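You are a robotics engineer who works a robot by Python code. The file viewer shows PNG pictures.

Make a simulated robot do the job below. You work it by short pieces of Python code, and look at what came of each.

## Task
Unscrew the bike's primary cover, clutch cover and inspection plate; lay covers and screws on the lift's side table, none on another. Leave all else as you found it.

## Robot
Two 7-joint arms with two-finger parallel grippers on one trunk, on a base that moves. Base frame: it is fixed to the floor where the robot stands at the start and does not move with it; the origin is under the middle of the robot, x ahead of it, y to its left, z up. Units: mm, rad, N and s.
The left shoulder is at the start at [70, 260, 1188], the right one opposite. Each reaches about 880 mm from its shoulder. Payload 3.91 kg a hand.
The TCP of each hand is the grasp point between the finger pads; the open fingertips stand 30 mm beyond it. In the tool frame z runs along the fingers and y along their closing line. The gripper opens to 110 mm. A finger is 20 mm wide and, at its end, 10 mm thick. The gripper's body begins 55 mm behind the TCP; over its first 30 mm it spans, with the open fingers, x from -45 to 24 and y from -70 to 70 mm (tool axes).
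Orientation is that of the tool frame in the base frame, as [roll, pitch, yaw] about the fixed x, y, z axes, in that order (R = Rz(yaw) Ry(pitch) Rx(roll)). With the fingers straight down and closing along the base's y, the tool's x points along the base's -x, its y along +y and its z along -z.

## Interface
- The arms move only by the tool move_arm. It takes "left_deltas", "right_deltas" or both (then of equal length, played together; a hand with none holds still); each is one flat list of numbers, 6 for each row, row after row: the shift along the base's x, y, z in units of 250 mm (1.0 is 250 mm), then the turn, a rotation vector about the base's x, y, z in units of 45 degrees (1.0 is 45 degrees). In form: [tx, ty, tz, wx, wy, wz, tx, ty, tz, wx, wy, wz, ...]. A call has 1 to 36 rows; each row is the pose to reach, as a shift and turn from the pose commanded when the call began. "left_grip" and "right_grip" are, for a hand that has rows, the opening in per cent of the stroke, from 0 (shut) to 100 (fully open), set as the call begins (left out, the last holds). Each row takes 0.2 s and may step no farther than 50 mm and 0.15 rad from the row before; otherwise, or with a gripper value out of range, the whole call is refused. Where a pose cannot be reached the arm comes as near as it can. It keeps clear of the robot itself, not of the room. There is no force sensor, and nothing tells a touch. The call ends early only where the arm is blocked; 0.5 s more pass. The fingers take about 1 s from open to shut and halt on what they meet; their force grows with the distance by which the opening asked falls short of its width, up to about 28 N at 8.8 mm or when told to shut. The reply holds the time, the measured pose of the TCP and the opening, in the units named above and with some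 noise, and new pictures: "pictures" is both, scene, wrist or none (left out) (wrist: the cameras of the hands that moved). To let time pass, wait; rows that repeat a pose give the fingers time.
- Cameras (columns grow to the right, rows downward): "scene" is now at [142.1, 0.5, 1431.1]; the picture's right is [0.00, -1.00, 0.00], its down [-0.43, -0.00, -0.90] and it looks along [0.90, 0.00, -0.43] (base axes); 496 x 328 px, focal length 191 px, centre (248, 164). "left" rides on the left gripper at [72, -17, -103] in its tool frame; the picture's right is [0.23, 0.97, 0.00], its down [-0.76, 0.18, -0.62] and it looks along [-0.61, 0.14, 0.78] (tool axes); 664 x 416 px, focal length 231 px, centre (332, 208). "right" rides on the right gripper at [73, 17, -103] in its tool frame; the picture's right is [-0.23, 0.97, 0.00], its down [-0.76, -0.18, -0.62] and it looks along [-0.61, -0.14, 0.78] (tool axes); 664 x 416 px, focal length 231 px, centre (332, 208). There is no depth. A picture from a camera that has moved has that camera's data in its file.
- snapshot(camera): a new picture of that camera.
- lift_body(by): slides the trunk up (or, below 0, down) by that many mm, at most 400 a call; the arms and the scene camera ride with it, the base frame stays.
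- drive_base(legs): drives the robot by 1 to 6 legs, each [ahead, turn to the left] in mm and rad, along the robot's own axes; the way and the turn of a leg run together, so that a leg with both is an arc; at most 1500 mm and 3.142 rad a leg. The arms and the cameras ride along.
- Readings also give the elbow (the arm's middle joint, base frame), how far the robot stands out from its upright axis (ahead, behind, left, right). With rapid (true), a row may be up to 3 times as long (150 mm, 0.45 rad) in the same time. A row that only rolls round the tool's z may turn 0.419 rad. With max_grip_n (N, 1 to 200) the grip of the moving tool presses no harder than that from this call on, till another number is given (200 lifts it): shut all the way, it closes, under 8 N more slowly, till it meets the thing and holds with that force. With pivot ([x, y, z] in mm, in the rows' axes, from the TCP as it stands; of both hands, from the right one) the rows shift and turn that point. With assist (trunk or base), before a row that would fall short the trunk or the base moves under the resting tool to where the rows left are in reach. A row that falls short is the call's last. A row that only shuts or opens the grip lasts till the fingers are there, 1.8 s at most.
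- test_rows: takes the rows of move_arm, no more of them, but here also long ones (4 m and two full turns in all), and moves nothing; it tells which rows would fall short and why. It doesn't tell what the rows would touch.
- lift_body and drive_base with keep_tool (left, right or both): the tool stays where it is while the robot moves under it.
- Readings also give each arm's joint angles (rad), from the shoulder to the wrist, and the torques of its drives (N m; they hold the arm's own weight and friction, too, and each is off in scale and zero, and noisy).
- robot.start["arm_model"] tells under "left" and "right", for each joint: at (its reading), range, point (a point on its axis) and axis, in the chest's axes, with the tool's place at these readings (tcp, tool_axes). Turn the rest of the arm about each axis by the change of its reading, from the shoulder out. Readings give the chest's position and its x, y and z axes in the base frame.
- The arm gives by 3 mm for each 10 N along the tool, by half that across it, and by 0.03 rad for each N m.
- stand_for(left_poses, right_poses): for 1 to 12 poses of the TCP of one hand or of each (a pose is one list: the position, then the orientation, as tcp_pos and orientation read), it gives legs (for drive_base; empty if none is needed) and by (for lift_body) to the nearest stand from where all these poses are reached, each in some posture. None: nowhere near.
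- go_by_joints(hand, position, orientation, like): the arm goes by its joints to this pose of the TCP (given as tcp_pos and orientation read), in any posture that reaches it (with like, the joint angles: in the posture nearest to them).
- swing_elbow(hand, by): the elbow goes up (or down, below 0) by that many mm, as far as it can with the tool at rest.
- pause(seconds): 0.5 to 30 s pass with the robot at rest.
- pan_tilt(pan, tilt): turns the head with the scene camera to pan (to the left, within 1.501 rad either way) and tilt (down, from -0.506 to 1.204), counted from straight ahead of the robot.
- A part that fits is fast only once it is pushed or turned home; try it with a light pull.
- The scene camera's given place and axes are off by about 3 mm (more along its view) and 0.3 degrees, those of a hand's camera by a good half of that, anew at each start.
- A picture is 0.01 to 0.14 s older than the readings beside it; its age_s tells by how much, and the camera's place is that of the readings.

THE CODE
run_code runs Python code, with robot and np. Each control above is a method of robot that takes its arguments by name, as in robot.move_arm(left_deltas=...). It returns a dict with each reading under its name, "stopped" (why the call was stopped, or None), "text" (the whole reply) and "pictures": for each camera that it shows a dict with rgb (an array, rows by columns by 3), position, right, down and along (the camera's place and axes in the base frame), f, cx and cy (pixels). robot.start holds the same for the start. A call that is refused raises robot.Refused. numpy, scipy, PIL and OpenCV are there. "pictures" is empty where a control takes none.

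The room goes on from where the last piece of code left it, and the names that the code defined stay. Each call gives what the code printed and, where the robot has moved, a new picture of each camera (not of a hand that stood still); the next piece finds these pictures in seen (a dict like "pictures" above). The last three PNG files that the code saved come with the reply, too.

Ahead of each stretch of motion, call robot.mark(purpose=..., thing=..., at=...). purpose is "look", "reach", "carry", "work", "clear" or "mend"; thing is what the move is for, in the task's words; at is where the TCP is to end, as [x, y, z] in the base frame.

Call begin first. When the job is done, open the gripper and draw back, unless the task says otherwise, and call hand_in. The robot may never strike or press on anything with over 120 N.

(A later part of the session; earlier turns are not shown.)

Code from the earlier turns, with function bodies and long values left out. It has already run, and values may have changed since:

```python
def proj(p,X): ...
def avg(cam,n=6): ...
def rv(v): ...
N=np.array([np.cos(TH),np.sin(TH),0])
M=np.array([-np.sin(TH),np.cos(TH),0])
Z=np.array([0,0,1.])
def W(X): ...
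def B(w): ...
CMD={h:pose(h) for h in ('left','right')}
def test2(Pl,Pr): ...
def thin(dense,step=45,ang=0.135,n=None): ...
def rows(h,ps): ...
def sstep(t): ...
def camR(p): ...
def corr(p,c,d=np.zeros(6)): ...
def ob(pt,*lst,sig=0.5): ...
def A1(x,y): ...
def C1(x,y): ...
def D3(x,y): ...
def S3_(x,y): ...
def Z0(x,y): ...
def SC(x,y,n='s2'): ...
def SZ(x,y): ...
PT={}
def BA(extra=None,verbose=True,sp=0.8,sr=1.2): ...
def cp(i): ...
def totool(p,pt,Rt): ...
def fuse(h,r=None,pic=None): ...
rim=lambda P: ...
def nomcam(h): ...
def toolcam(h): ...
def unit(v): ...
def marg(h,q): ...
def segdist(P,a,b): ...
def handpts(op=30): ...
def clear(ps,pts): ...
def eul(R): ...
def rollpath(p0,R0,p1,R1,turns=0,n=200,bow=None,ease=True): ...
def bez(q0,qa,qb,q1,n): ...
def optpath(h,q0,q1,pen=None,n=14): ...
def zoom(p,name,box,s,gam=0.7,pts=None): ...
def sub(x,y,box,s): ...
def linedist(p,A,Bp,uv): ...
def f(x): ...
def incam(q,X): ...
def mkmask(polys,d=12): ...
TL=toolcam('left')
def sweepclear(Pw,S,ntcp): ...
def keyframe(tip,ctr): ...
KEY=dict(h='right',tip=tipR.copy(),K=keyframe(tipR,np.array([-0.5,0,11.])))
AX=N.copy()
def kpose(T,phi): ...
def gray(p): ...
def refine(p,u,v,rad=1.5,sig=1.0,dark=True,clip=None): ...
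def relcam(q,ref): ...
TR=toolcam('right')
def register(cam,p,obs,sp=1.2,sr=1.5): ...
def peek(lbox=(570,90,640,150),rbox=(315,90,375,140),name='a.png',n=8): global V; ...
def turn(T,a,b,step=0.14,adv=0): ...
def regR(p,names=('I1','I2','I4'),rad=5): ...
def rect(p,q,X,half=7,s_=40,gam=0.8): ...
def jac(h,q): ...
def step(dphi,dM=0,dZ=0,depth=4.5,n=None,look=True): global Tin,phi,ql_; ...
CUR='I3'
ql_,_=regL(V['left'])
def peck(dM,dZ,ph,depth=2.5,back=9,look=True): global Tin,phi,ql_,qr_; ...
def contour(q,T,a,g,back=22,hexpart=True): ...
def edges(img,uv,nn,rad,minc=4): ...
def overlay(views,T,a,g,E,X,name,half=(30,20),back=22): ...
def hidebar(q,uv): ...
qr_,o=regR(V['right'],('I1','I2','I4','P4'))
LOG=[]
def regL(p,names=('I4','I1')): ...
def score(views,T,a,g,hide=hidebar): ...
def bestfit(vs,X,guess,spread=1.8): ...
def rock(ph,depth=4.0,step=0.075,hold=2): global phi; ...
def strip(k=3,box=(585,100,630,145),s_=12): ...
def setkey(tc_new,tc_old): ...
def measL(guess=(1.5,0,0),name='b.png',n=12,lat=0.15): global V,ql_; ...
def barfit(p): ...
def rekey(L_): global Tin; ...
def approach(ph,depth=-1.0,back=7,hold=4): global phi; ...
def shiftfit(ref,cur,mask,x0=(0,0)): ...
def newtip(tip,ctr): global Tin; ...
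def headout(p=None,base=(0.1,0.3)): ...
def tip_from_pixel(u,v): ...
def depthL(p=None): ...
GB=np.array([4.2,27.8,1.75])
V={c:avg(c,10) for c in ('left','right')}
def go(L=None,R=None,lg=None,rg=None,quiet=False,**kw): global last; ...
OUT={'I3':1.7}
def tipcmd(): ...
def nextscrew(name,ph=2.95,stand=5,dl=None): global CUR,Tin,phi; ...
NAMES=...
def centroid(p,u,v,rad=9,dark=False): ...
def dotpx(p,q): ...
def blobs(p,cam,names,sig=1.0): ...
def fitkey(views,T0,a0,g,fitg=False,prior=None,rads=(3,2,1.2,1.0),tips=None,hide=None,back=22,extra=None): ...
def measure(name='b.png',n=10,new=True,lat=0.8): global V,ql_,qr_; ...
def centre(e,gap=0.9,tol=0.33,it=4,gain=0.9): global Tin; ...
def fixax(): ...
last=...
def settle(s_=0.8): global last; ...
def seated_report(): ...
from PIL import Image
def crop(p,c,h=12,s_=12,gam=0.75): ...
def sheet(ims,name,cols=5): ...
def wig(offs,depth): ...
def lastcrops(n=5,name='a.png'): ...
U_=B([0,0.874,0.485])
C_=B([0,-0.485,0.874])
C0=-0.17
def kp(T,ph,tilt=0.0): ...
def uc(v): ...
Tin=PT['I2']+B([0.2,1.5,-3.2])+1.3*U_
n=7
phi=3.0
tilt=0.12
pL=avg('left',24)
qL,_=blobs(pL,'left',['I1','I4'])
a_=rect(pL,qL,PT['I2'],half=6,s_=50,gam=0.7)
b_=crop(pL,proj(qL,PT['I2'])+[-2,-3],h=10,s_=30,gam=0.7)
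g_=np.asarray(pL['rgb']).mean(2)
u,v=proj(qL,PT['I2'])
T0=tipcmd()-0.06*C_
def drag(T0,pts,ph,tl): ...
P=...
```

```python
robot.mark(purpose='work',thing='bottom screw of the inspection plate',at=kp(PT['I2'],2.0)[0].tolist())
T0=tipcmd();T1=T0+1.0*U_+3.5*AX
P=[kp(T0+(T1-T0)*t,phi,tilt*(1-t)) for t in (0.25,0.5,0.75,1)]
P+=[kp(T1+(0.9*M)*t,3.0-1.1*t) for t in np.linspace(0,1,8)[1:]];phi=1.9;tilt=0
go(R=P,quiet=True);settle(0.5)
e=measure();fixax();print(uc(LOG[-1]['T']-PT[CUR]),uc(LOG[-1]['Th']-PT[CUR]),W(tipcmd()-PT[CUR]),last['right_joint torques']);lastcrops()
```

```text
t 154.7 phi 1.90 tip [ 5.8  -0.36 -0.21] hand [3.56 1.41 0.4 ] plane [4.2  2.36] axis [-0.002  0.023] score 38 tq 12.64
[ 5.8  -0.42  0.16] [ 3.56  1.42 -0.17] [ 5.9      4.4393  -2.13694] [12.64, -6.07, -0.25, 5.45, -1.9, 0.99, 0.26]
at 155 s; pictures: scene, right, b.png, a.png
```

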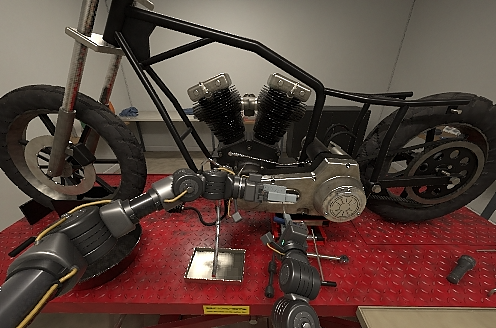

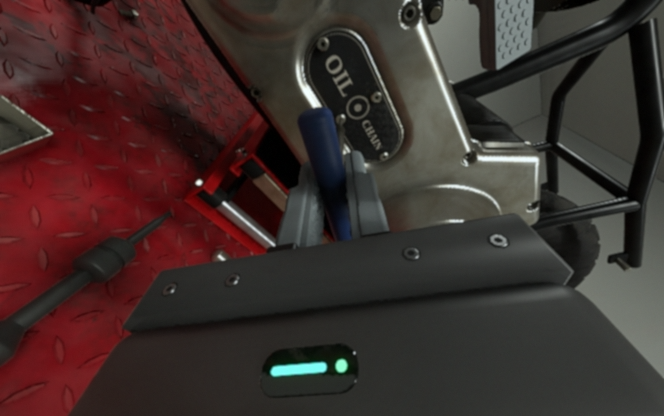

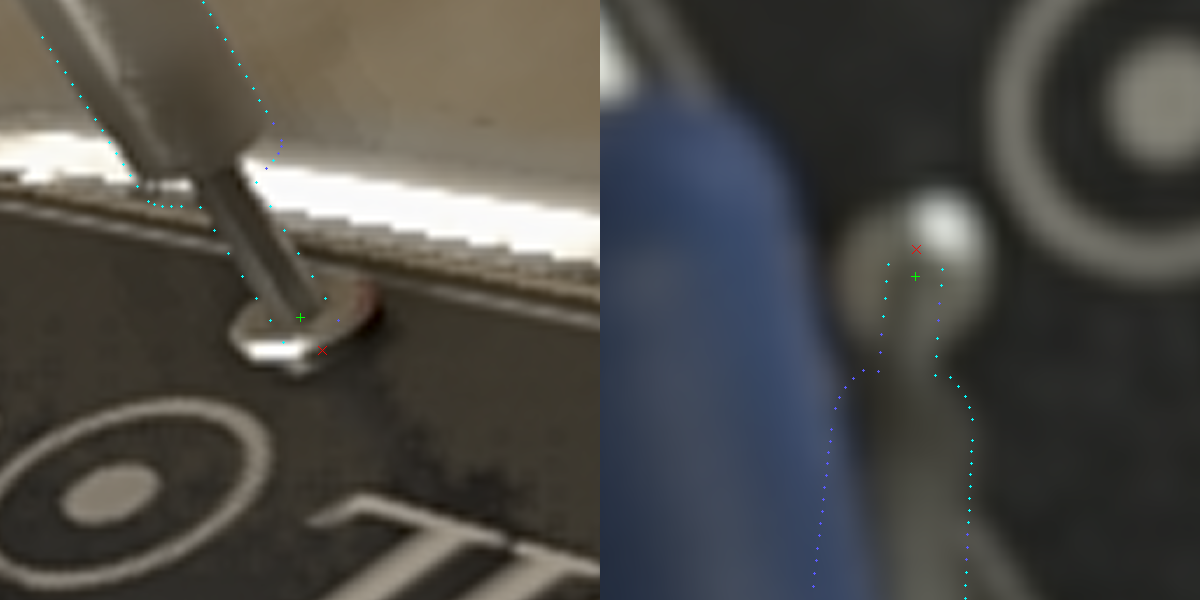

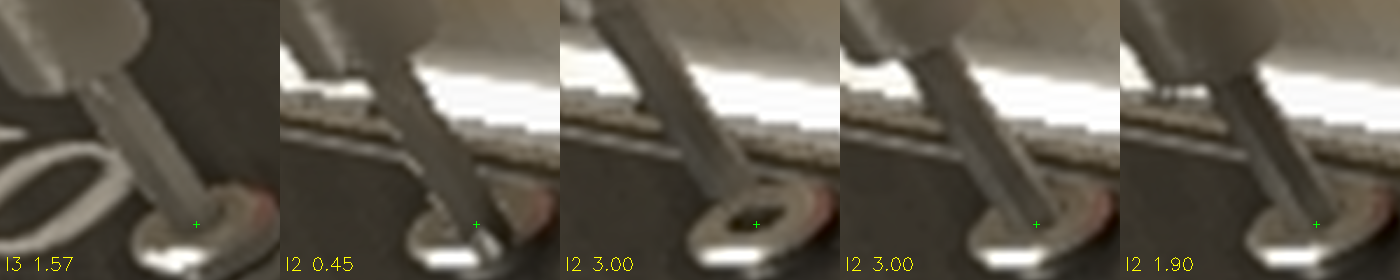

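```python
T0=tipcmd();Ta=PT['I2']+B([5.2,0.0,-2.6]);Tb=PT['I2']+B([4.6,0.5,-1.6])
P=[]
for ph in np.linspace(1.9,-2.65,14)[1:]:
    T=T0+(Ta-T0)*(1.9-ph)/1.5 if ph>0.4 else Ta+(Tb-Ta)*(0.4-ph)/3.05
    P.append(kp(T,ph))
phi=-2.65
go(R=P,rapid=True,quiet=True);settle(0.5)
e=measure();fixax();print(uc(LOG[-1]['T']-PT[CUR]),uc(LOG[-1]['Th']-PT[CUR]),W(tipcmd()-PT[CUR]),last['right_joint torques']);lastcrops()
print((TR['position']+camR(TR)@KEY['tc']).round(2))
```

```text
t 158.3 phi -2.65 tip [ 2.31 -2.5  -1.28] hand [ 2.36 -1.53 -2.5 ] plane [-0.62 -0.22] axis [-0.022 -0.017] score 43 tq 13.66
[ 2.31 -2.8   0.26] [ 2.36 -2.55 -1.27] [ 4.6  0.5 -1.6] [13.66, -1.68, 3.74, 4.18, -0.45, 0.88, 0.23]
[  1.1    6.7  129.36]
at 158 s; pictures: scene, right, b.png, a.png
```

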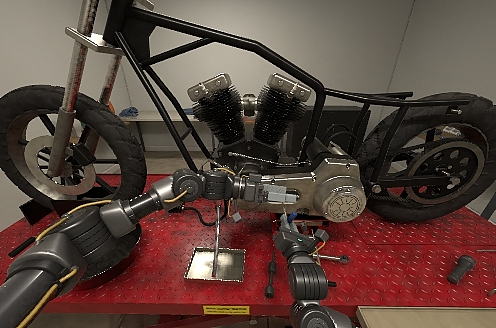

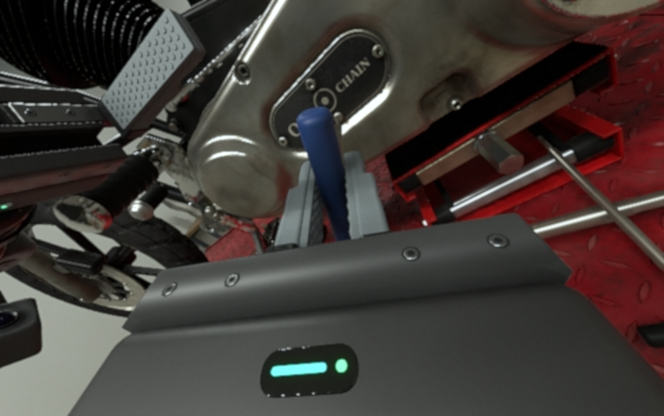

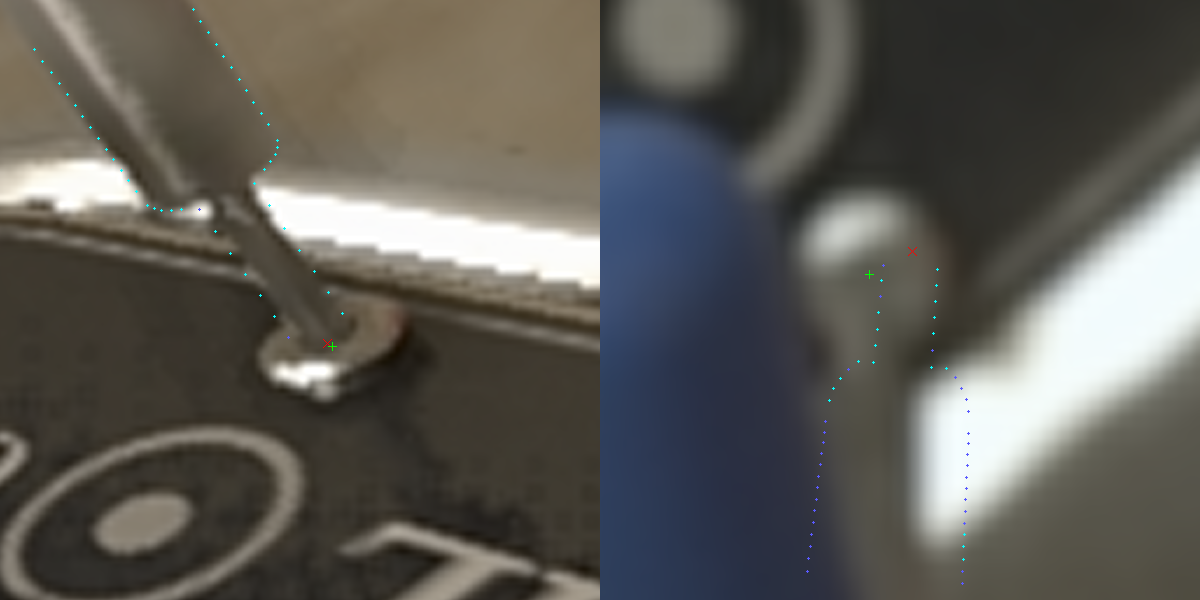

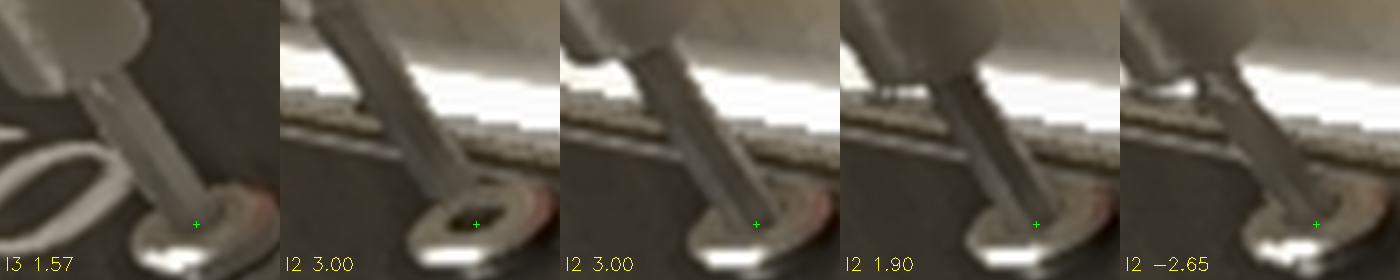

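```python
def camtool(q,h='right'):
    Tc={'right':TR,'left':TL}[h];R=camR(q)@camR(Tc).T
    return q['position']-R@Tc['position'],R
KEY['L']=119.6
def measure2(name='b.png',n=10,new=True,wide=3.0,V_=None):
    global V,ql_,qr_
    if new: V={c:avg(c,n) for c in ('left','right')}
    if V_: V=V_
    oth=[k for k in ('I1','I2','I3','I4') if k!=CUR and k not in OUT]
    ql_,oL=blobs(V['left'],'left',oth);qr_,oR=blobs(V['right'],'right',oth+['P4'])
    vs=[ql_,qr_];pt,Rt=camtool(qr_);ctr=pt+Rt@KEY['ctr'];Th=pt+Rt@KEY['now'];a0=unit(Th-ctr)
    def ex(T,a):
        d=T-ctr;return np.r_[(d@a-KEY['L'])/0.35,(d-a*(d@a))/1.0,(T-Th)/3.0]
    c=[]
    for dx in np.arange(-wide,wide+.1,0.75):
        for dy in np.arange(-wide,wide+.1,0.75):
            a=unit(Th+Rt@[dx,dy,0]-ctr);T=ctr+a*KEY['L'];c.append((score(vs,T,a,np.array(GB)),dx,dy,T,a))
    c.sort(key=lambda t:-t[0]);out=[]
    for _,dx,dy,T,a in c[:6]:
        f_=fitkey(vs,T,a,GB,hide=hidebar,rads=(1.3,1.0),extra=ex);out.append((score(vs,*f_[:3])-0.25*np.sum(ex(*f_[:2])**2),f_))
    sc_,(T,a,g,sd,E)=max(out,key=lambda t:t[0])
    if name: overlay(vs,T,a,g,E,PT[CUR],name,half=(40,20))
    tt=Rt.T@(T-pt);KEY['now']=tt
    off=pt+Rt@KEY['tip']-tipcmd()
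    print('t',last['time'],'phi %.2f'%phi,'tip',W(T-PT[CUR]).round(2),'NUC',uc(T-PT[CUR]),'axis',W(a)[1:].round(3),'in tool',tt.round(1),'hand-cmd',W(off).round(1),'score',round(sc_))
    if new: LOG.append(dict(t=last['time'],V=V,ql=ql_,qr=qr_,T=T,a=a,cmd=CMD['right'],phi=phi,r=last,Th=Th,cur=CUR))
    return T-PT[CUR]
KEY['now']=np.array([1.5,5,129.4]);sv=(phi,CMD['right'],last)
for l in LOG[-8:]:
    phi=l['phi'];CMD['right']=l['cmd'];last=l['r'];measure2(new=False,V_=l['V'])
phi,CMD['right'],last=sv
```

```text
t 138.9 phi 2.00 tip [-0.6   0.12  0.33] NUC [-0.6   0.26  0.4 ] axis [-0.012  0.011] in tool [  1.3   5.2 129.3] hand-cmd [-0.5 -0.6  3.6] score 55
t 140.8 phi 1.55 tip [0.98 0.87 0.51] NUC [0.98 1.   0.19] axis [-0.009  0.   ] in tool [  2.2   4.9 129.4] hand-cmd [-1.5 -0.3  3.8] score 54
t 142.6 phi 1.55 tip [-0.91  0.51  0.9 ] NUC [-0.91  0.88  0.72] axis [-0.014  0.033] in tool [  1.6   7.1 127.7] hand-cmd [-0.4  0.4  4.4] score 53
t 145.5 phi 0.45 tip [0.19 0.67 0.47] NUC [0.19 0.81 0.26] axis [-0.012  0.021] in tool [ -0.2   5.5 129.3] hand-cmd [-2.4  0.7  2.9] score 48
t 148.7 phi 3.00 tip [-3.05 -2.64 -1.6 ] NUC [-3.05 -3.09  0.05] axis [0.07  0.044] in tool [  0.3   8.1 127.9] hand-cmd [ 1.3 -1.3  2.5] score 41
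t 151.6 phi 3.00 tip [ 3.34 -3.34 -1.89] NUC [ 3.34 -3.84  0.14] axis [0.051 0.039] in tool [ -0.9  10.  130. ] hand-cmd [ 1.3 -0.3  3.1] score 44
t 154.7 phi 1.90 tip [ 5.29 -0.55 -0.37] NUC [ 5.29 -0.66  0.11] axis [-0.033  0.003] in tool [ -0.8   6.6 131.2] hand-cmd [-0.6 -1.5  1.1] score 39
t 158.3 phi -2.65 tip [ 2.42 -2.4  -1.15] NUC [ 2.42 -2.65  0.33] axis [-0.019 -0.013] in tool [  2.1   6.7 129.4] hand-cmd [-0.5 -1.3  1.4] score 45
at 158 s; pictures: b.png
```

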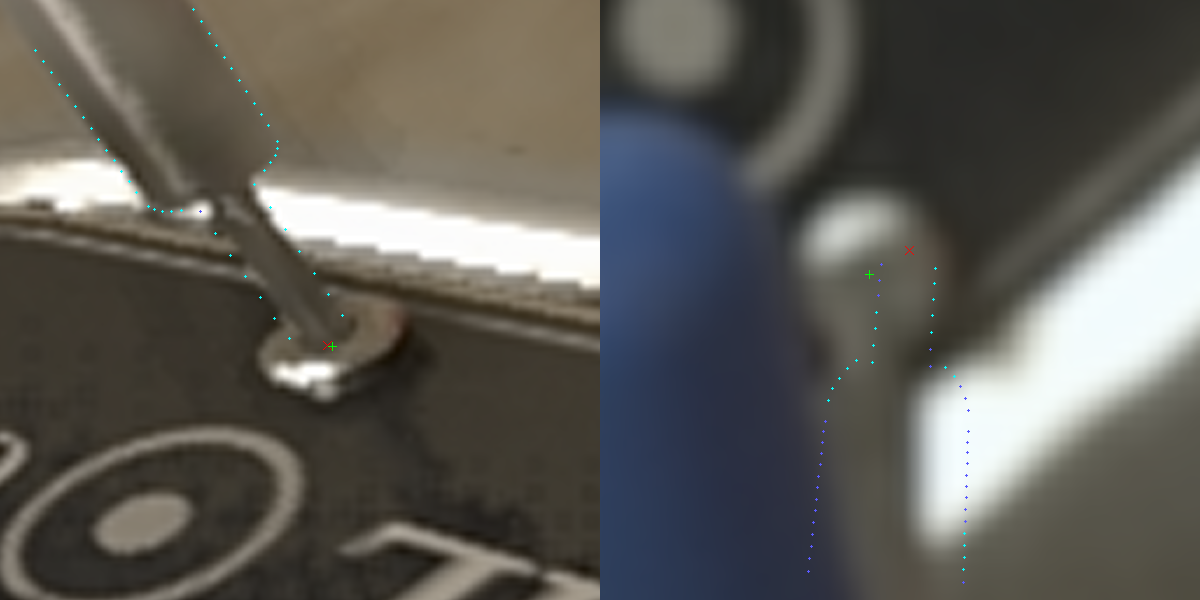

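```python
OUT['I2']=0.8;PH={'I3':-2.65,'I2':-2.65}
KEY['now']=np.array([1.5,3.6,129.4])
def toscrew(name,off,ph=3.0,tl=0.12,dl=None,stand=3.0,label=None,out=9):
    global CUR,phi,tilt
    T0=tipcmd();Tn=PT[name]+off;dl=PT[name]-PT[CUR] if dl is None else dl
    pl0,Rl0=CMD['left']
    P=[kp(T0-4*AX,phi,tilt),kp(T0-out*AX,phi,tilt),kp(T0-(out+4)*AX,phi,tilt)];Pl=[(pl0,Rl0)]*3
    Ta=T0-(out+4)*AX;Tb=Tn-(stand+5)*AX
    n=max(4,int(np.ceil(abs(ph-phi)/0.385)))
    for i in range(1,n+1):
        t=sstep(i/n);P.append(kp(Ta+(Tb-Ta)*t-AX*4*np.sin(np.pi*i/n),phi+(ph-phi)*i/n,tilt+(tl-tilt)*t));Pl.append((pl0+dl*t,Rl0))
    P+=[kp(Tn-d_*AX,ph,tl) for d_ in (stand+2,stand,stand)];Pl+=[Pl[-1]]*3
    txt=test2(Pl,P);print(txt[:200])
    if 'every row' not in txt: raise RuntimeError('reach')
    robot.mark(purpose='reach',thing=label or NAMES.get(name,name),at=P[-1][0].tolist())
    CUR=name;phi=ph;tilt=tl
    go(L=Pl,R=P,rapid=True,quiet=True);settle(0.7)
toscrew('I4',B([0.5,1.05,-1.5]),label='top screw of the inspection plate with the key')
e=measure2()
```

```text
every row is in reach
t 163.3 phi 3.00 tip [-2.17  0.36  0.23] NUC [-2.17  0.43  0.2 ] axis [0.124 0.06 ] in tool [  2.    4.1 129.4] hand-cmd [ 2.2 -1.1  2.1] score 48
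at 163 s; pictures: scene, right, left, b.png
```

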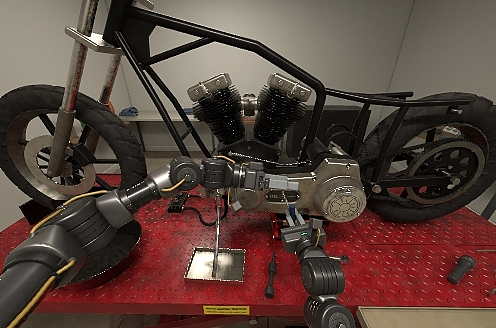

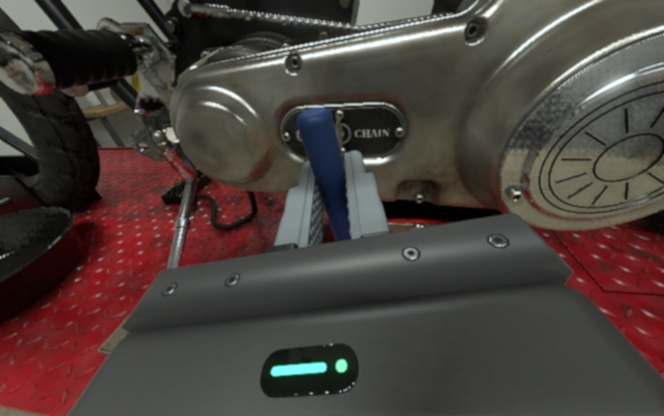

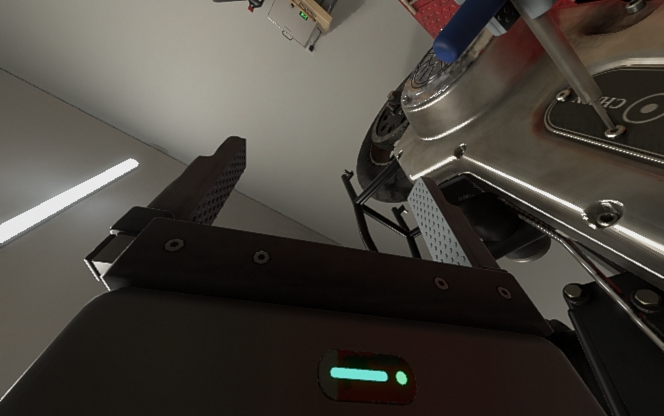

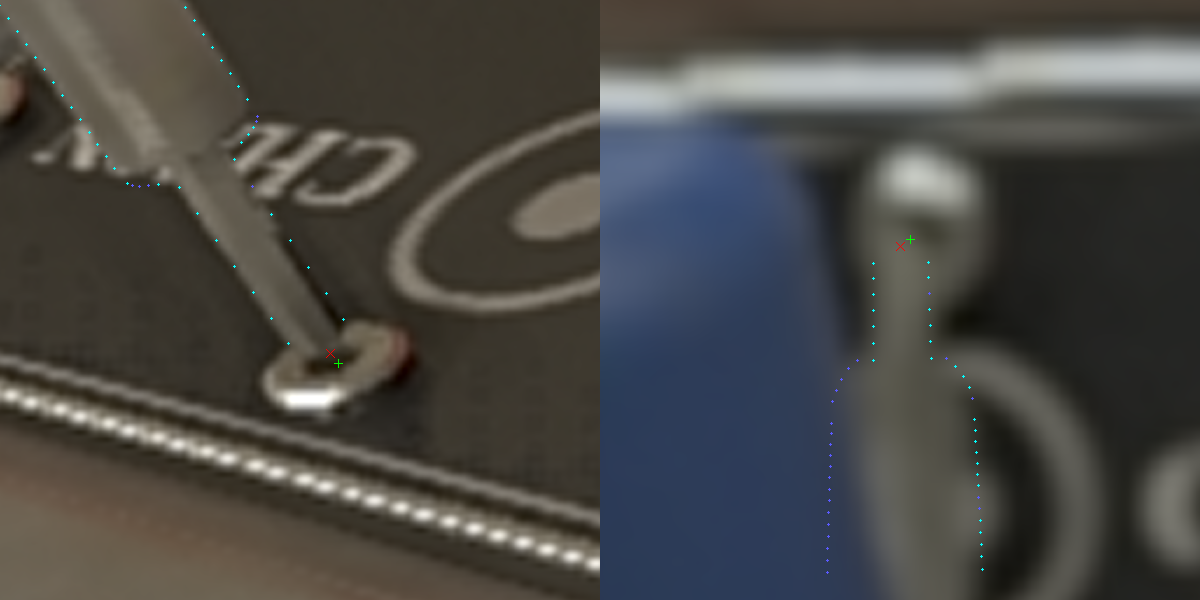

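```python
def catch(e,dC=None,pre=1.7,u0=1.6,u1=-2.4,step=0.7):
    n_,u_,c_=uc(e);dC=-c_ if dC is None else dC
    T0=tipcmd()+dC*C_-u_*U_-n_*AX
    pts=[(min(n_+0.5,-0.8),u0),(0.3,u0),(pre,u0)]+[(pre,u) for u in np.linspace(u0,u1,int(np.ceil((u0-u1)/step))+1)[1:]]
    go(R=drag(T0,pts,phi,tilt),quiet=True);settle(0.5)
catch(e,dC=0.05)
e=measure2()
```

```text
t 166.4 phi 3.00 tip [ 1.03 -1.98 -0.93] NUC [ 1.03 -2.18  0.32] axis [0.108 0.054] in tool [  2.4   6.6 129.3] hand-cmd [1.3 1.4 1.6] score 41
at 166 s; pictures: scene, right, b.png
```

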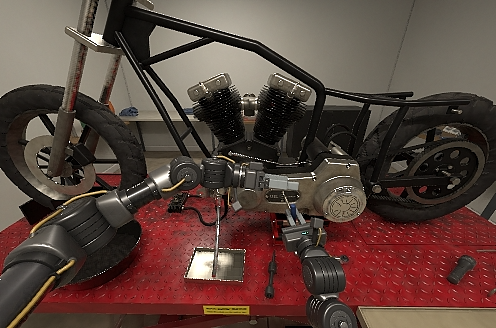

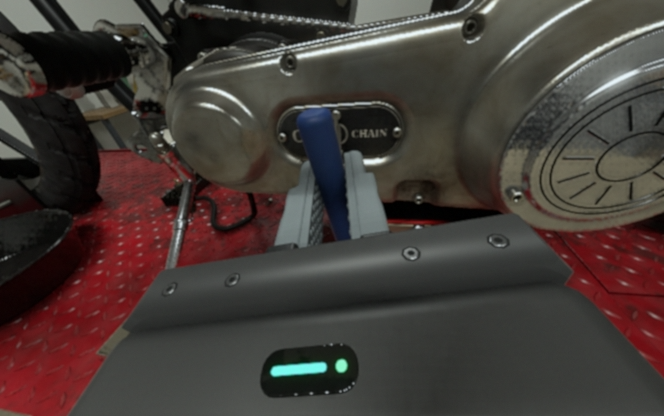

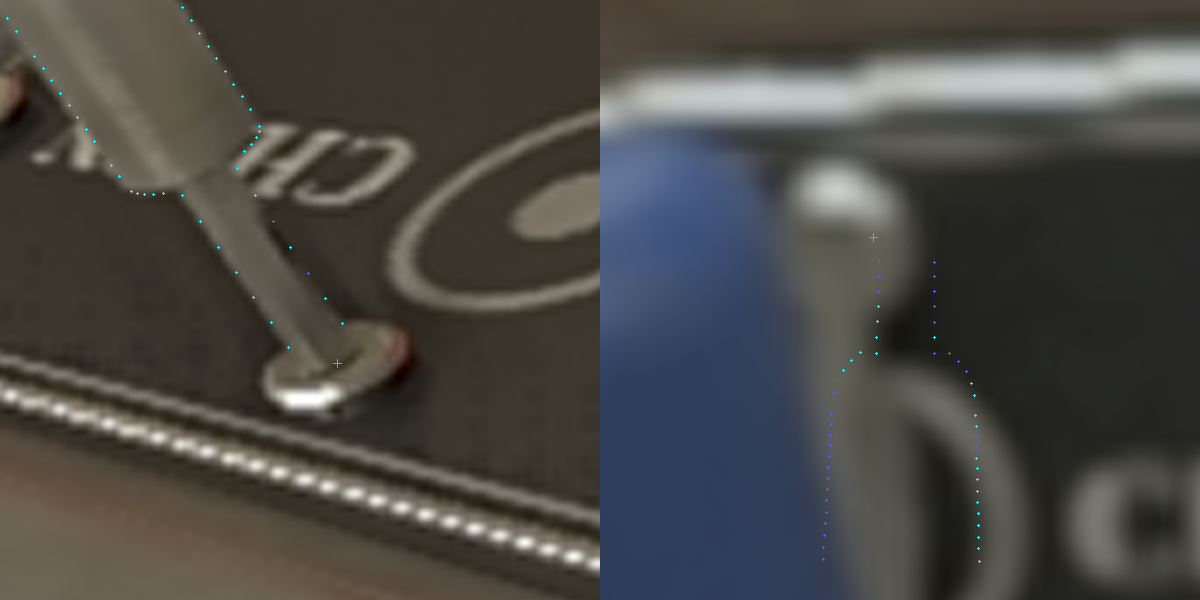

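```python
def twist(ph,tl,d,step=0.11):
    global phi,tilt
    T0=tipcmd();n=int(np.ceil(max(abs(ph-phi)/step,abs(tl-tilt)/0.035,1)))
    P=[kp(T0+d*t,phi+(ph-phi)*t,tilt+(tl-tilt)*t) for t in np.linspace(0,1,n+1)[1:]]
    phi=ph;tilt=tl
    go(R=P,quiet=True,rapid=step>0.14)
robot.mark(purpose='work',thing='top screw of the inspection plate',at=kp(PT['I4'],2.0)[0].tolist())
twist(2.45,0.06,0.8*AX+0.4*M);settle(0.5)
KEY['now']=np.array([2.0,2.0,129.4])
e=measure2(wide=1.5);lastcrops()
```

```text
t 168.3 phi 2.45 tip [ 0.62  4.65 -6.92] NUC [ 0.62  0.71 -8.13] axis [0.063 0.027] in tool [  3.2   2.3 129.5] hand-cmd [ 0.3  3.3 -3.2] score 34
at 168 s; pictures: scene, right, b.png, a.png
```

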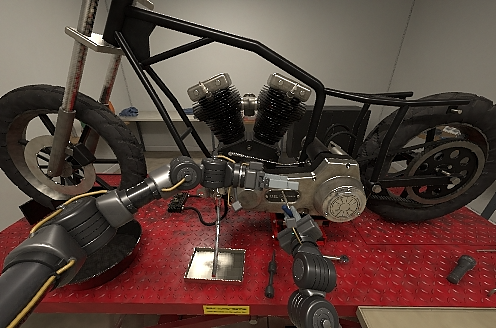

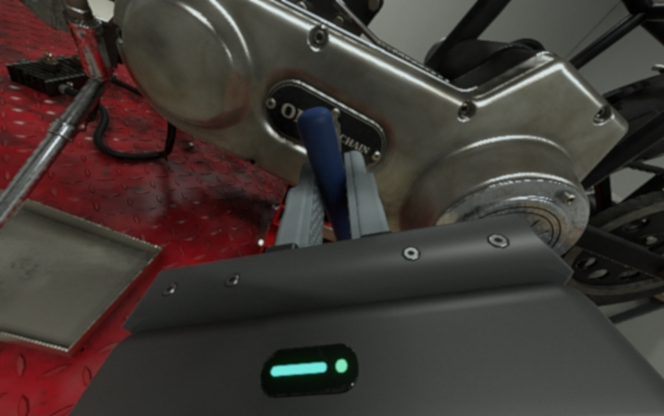

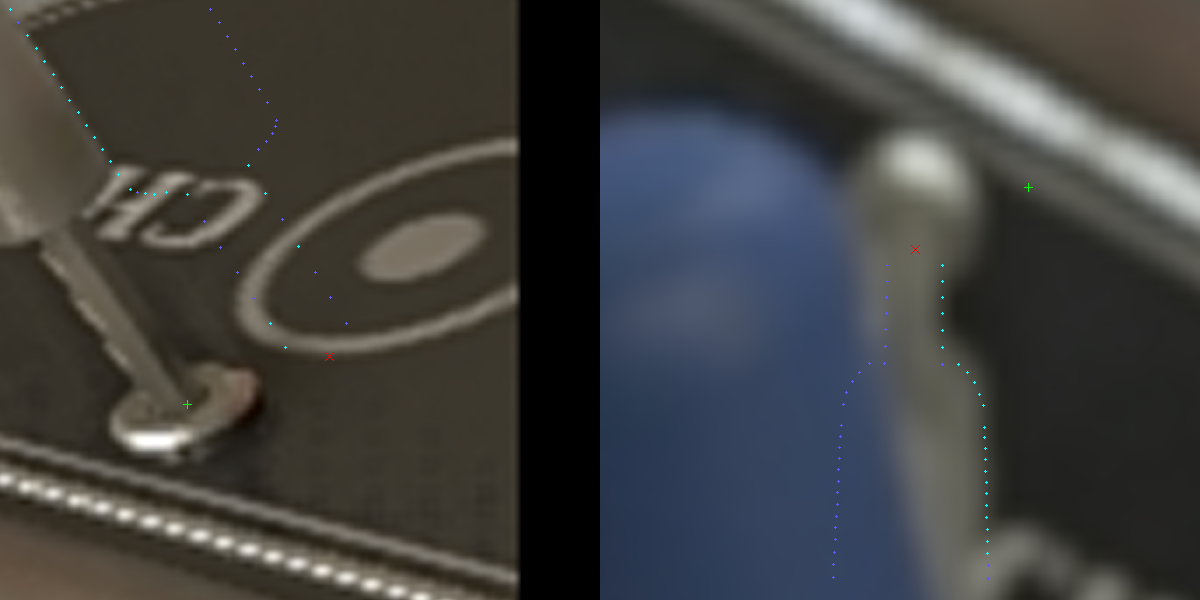

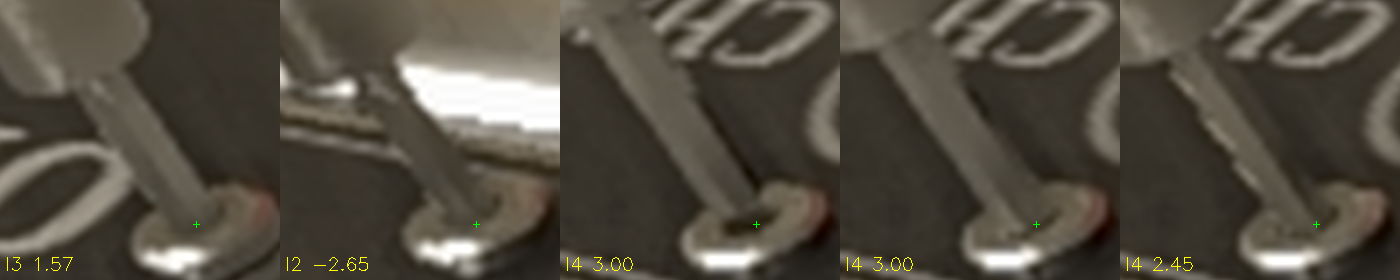

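```python
def measureL(name='b.png',n=10,new=True,inmouth=True,V_=None,off=B([0,-0.5,2.0])):
    global V,ql_
    if new: V={'left':avg('left',n)}
    if V_: V=V_
    oth=[k for k in ('I1','I2','I3','I4') if k!=CUR and k not in OUT]
    ql_,oL=blobs(V['left'],'left',oth);vs=[ql_]
    pt,Rt=CMD['right'];ctr=pt+Rt@KEY['ctr']+off;X=PT[CUR]
    def ex(T,a):
        d=T-ctr;return np.r_[(d@a-KEY['L'])/(3.0 if inmouth else 0.3),(d-a*(d@a))/1.2,((T-X)@U_+0.3)/(0.1 if inmouth else 4),(T-X)@C_/2.0]
    c=[]
    for n_ in np.arange(-4,4.1,0.7):
        for c_ in np.arange(-1.5,1.6,0.5):
            T=X+n_*N-0.3*U_+c_*C_;a=unit(T-ctr);c.append((score(vs,T,a,np.array(GB)),T,a))
    c.sort(key=lambda t:-t[0]);out=[]
    for _,T,a in c[:5]:
        f_=fitkey(vs,T,a,GB,hide=hidebar,rads=(1.3,1.0),extra=ex);out.append((score(vs,*f_[:3])-0.25*np.sum(ex(*f_[:2])**2),f_))
    sc_,(T,a,g,sd,E)=max(out,key=lambda t:t[0])
    if name: overlay(vs,T,a,g,E,X,name,half=(40,))
    print('t',last['time'],'phi %.2f'%phi,'NUC',uc(T-X),'axis',W(a)[1:].round(3),'cmd',uc(tipcmd()-X),'score',round(sc_))
    if new: LOG.append(dict(t=last['time'],V=V,ql=ql_,T=T,a=a,cmd=CMD['right'],phi=phi,r=last,cur=CUR))
    return T-X
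measureL(new=False);LOG[-1]['T']=PT['I4']
twist(1.9,0.0,1.5*AX+0.4*M+0.6*U_);settle(0.5)
e=measureL();lastcrops()
```

```text
t 168.3 phi 2.45 NUC [-1.25 -0.28  0.41] axis [0.061 0.027] cmd [ 2.17 -2.29 -1.79] score 33
t 170.5 phi 1.90 NUC [-1.06 -0.28  0.59] axis [-0.01   0.005] cmd [ 3.67 -1.34 -1.99] score 32
at 171 s; pictures: scene, right, b.png, a.png
```

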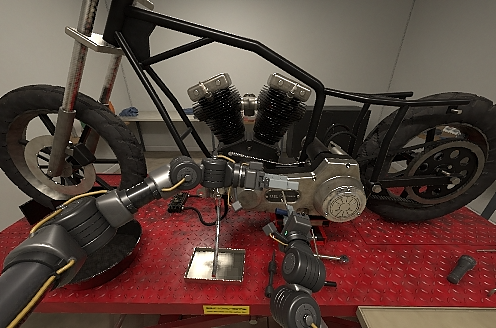

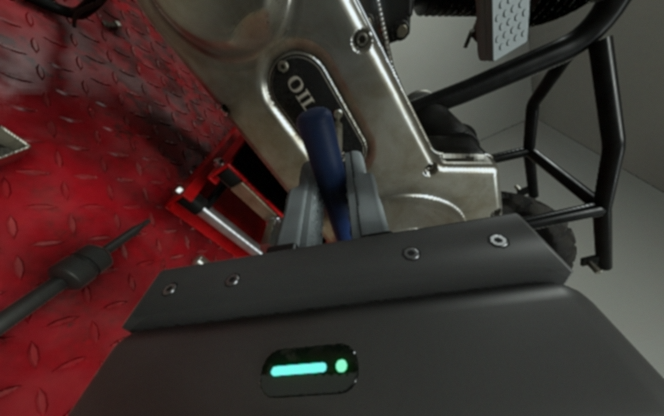

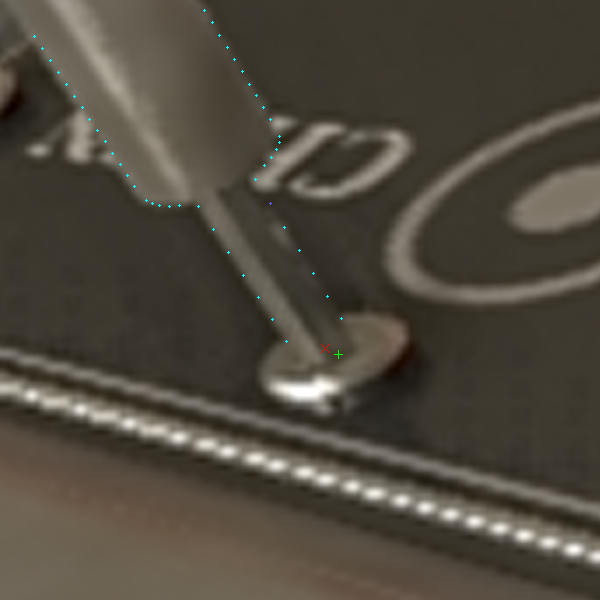

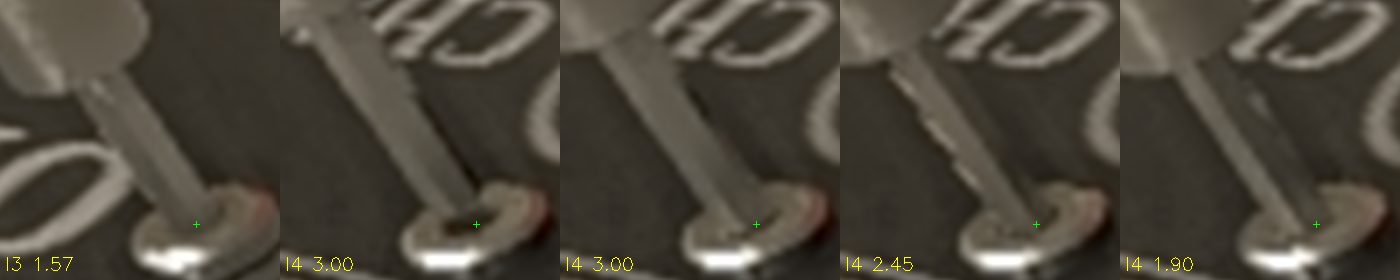

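```python
twist(2.04,0.0,1.2*AX,step=0.07);settle(0.5)
e=measureL();lastcrops()
ims=[crop(l['V']['left'],proj(l['ql'],PT['I4'])+[-1,1],h=10,s_=14,gam=1.0) for l in LOG[-5:]];sheet(ims,'c.png')
```

```text
t 172.0 phi 2.04 NUC [-0.61 -0.28  0.58] axis [-0.006  0.005] cmd [ 4.87 -1.34 -1.99] score 32
at 172 s; pictures: scene, right, b.png, a.png, c.png
```

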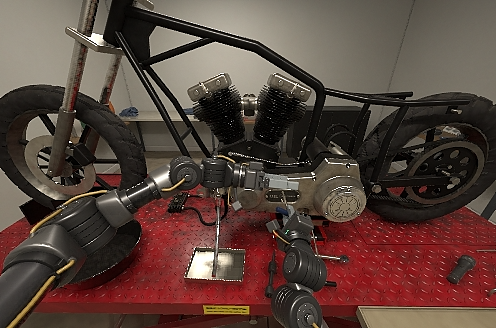

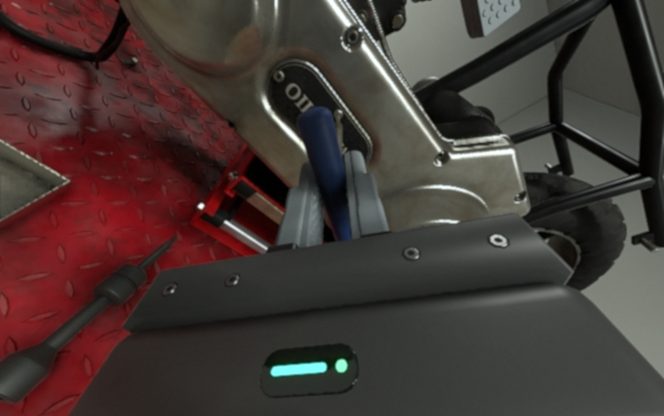

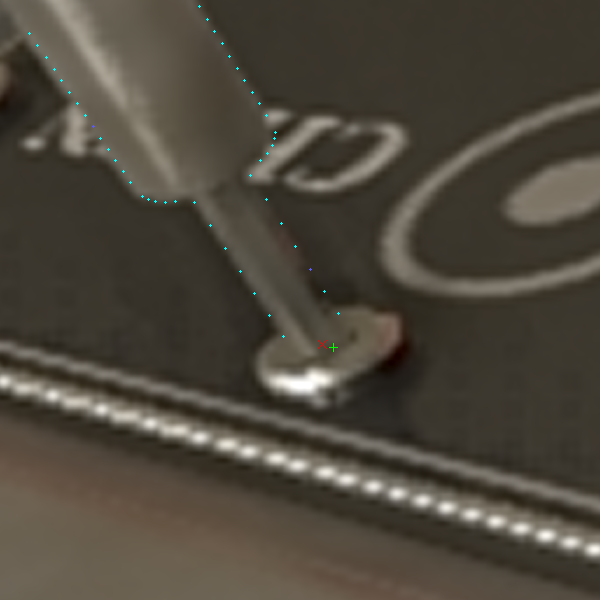

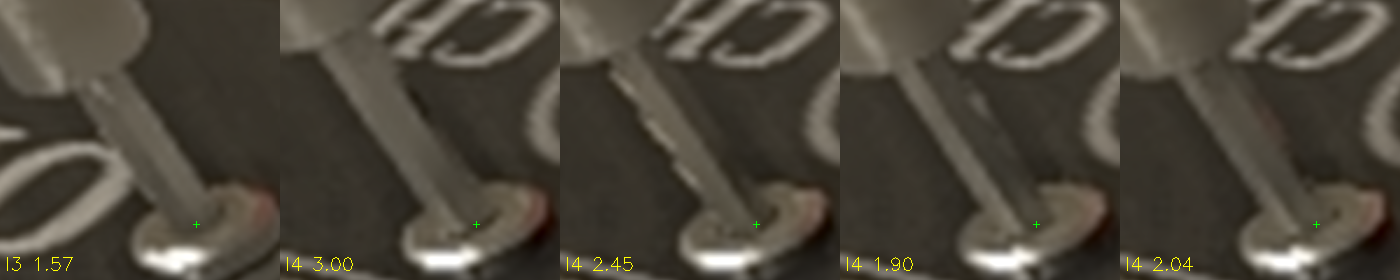

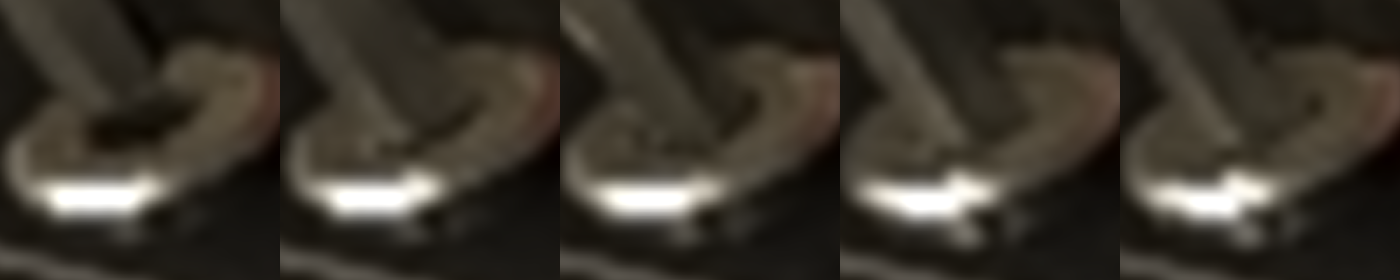

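```python
def stroke(end=-2.65,Tb=(4.6,0.0,-1.3),Ta=(5.2,-0.3,-2.0),step=0.36,out=0.0):
    global phi
    T0=tipcmd();Ta=PT[CUR]+B(Ta);Tb=PT[CUR]+B(Tb);p0=phi;P=[]
    for ph in np.linspace(p0,end,int(np.ceil((p0-end)/step))+1)[1:]:
        T=T0+(Ta-T0)*(p0-ph)/(p0-0.4) if ph>0.4 else Ta+(Tb-Ta)*(0.4-ph)/(0.4-end)
        P.append(kp(T,ph))
    phi=end;go(R=P,rapid=True,quiet=True);settle(0.5)
stroke()
e=measureL();lastcrops()
ims=[crop(l['V']['left'],proj(l['ql'],PT['I4'])+[-1,1],h=10,s_=14,gam=1.0) for l in LOG[-5:]];sheet(ims,'c.png')
```

```text
t 175.8 phi -2.65 NUC [-1.16 -0.28  0.38] axis [-0.001 -0.016] cmd [ 4.6  -0.63 -0.97] score 30
at 176 s; pictures: scene, right, b.png, a.png, c.png
```

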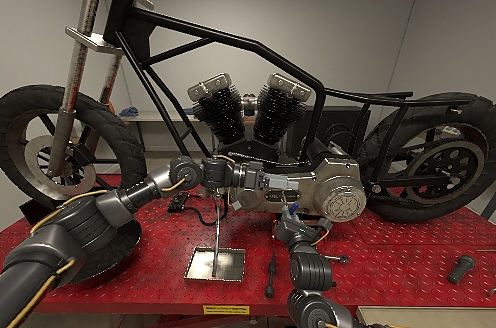

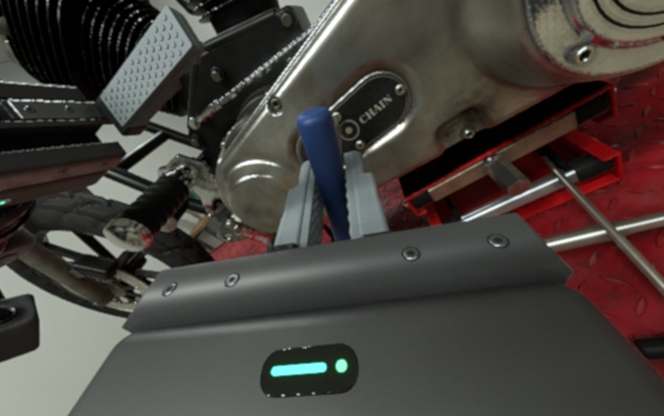

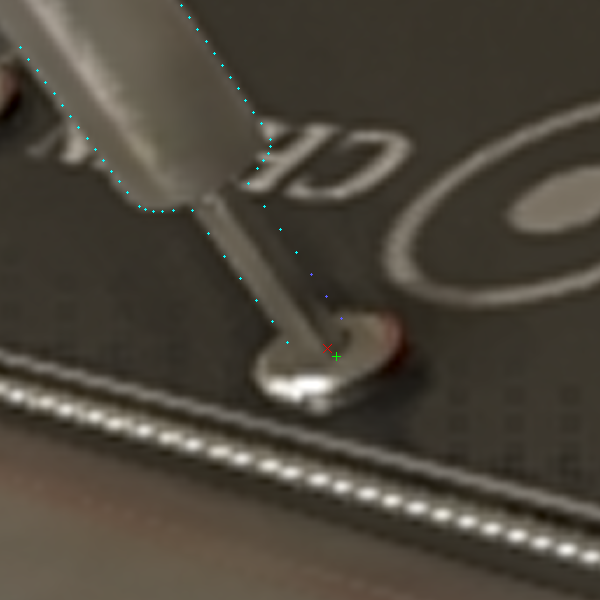

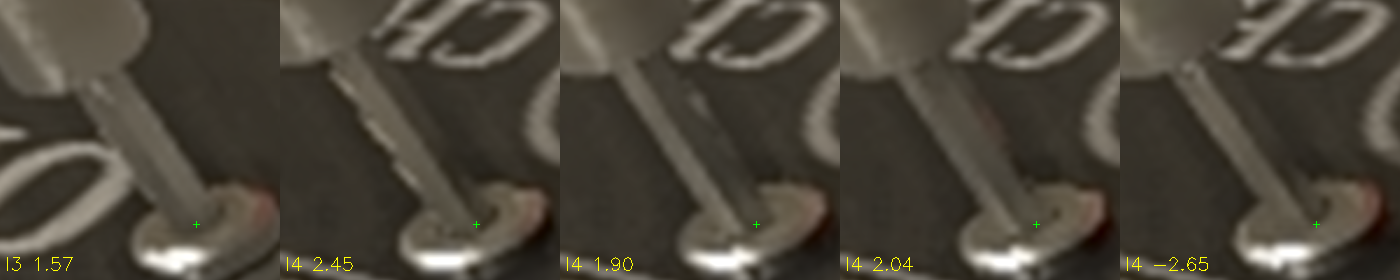

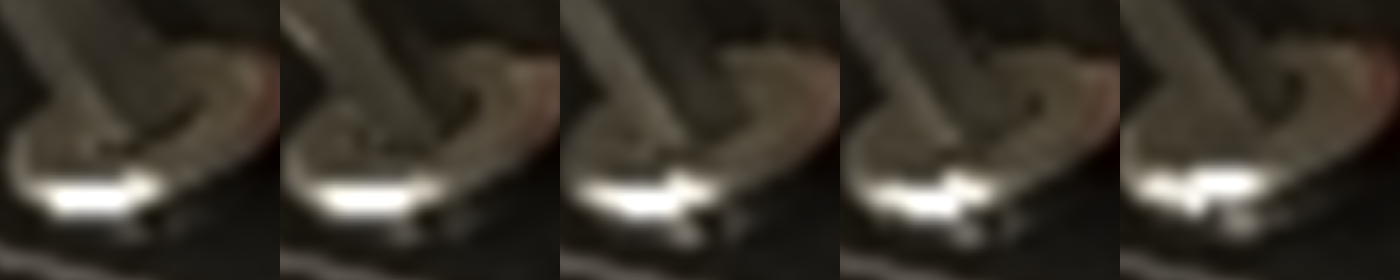

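```python
OUT['I4']=0.7;PH['I4']=-2.65
pR=avg('right',10);qr_,o=blobs(pR,'right',['I1','P4','P1']);print(o)
pt,Rt=camtool(qr_);tt=Rt.T@(PT['I4']+0.3*N-0.3*U_-pt);print(tt,KEY['tip'],W(pt+Rt@KEY['tip']-tipcmd()))
zoom(pR,'a.png',(280,70,420,210),6,pts=[proj(qr_,PT[k]) for k in ('I1','I2','I3','I4','dot')])
```

```text
{'dot': (np.float64(348.8782226139898), np.float64(130.47387920286837)), 'I1': (np.float64(400.27166044756825), np.float64(90.02789129258372)), 'P4': (np.float64(275.52789277360654), np.float64(103.56370289796851)), 'P1': (np.float64(469.88885976661754), np.float64(133.90645392394094))}
[  1.97859396   2.95362464 128.34996573] [  2.25733145   4.86588521 131.17790854] [-1.38800156 -1.93319395  0.47645877]
at 176 s; pictures: a.png
```

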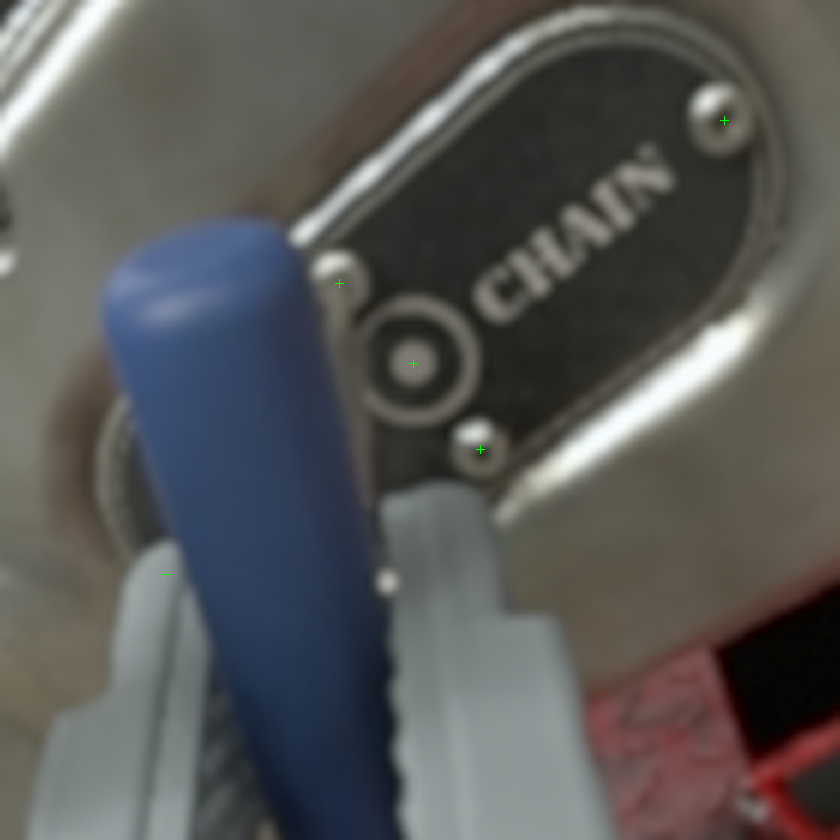

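```python
KEY['now']=np.array([2.0,3.2,129.4])
toscrew('I1',B([0.5,1.05,-1.6]),label='rear screw of the inspection plate with the key')
e=measure2(wide=1.5)
```

```text
every row is in reach
t 182.5 phi 3.00 tip [-3.91  0.73  0.57] NUC [-3.91  0.91  0.32] axis [0.099 0.063] in tool [  2.6   3.3 129. ] hand-cmd [ 1.  -1.6  2.1] score 32
at 183 s; pictures: scene, right, left, b.png
```

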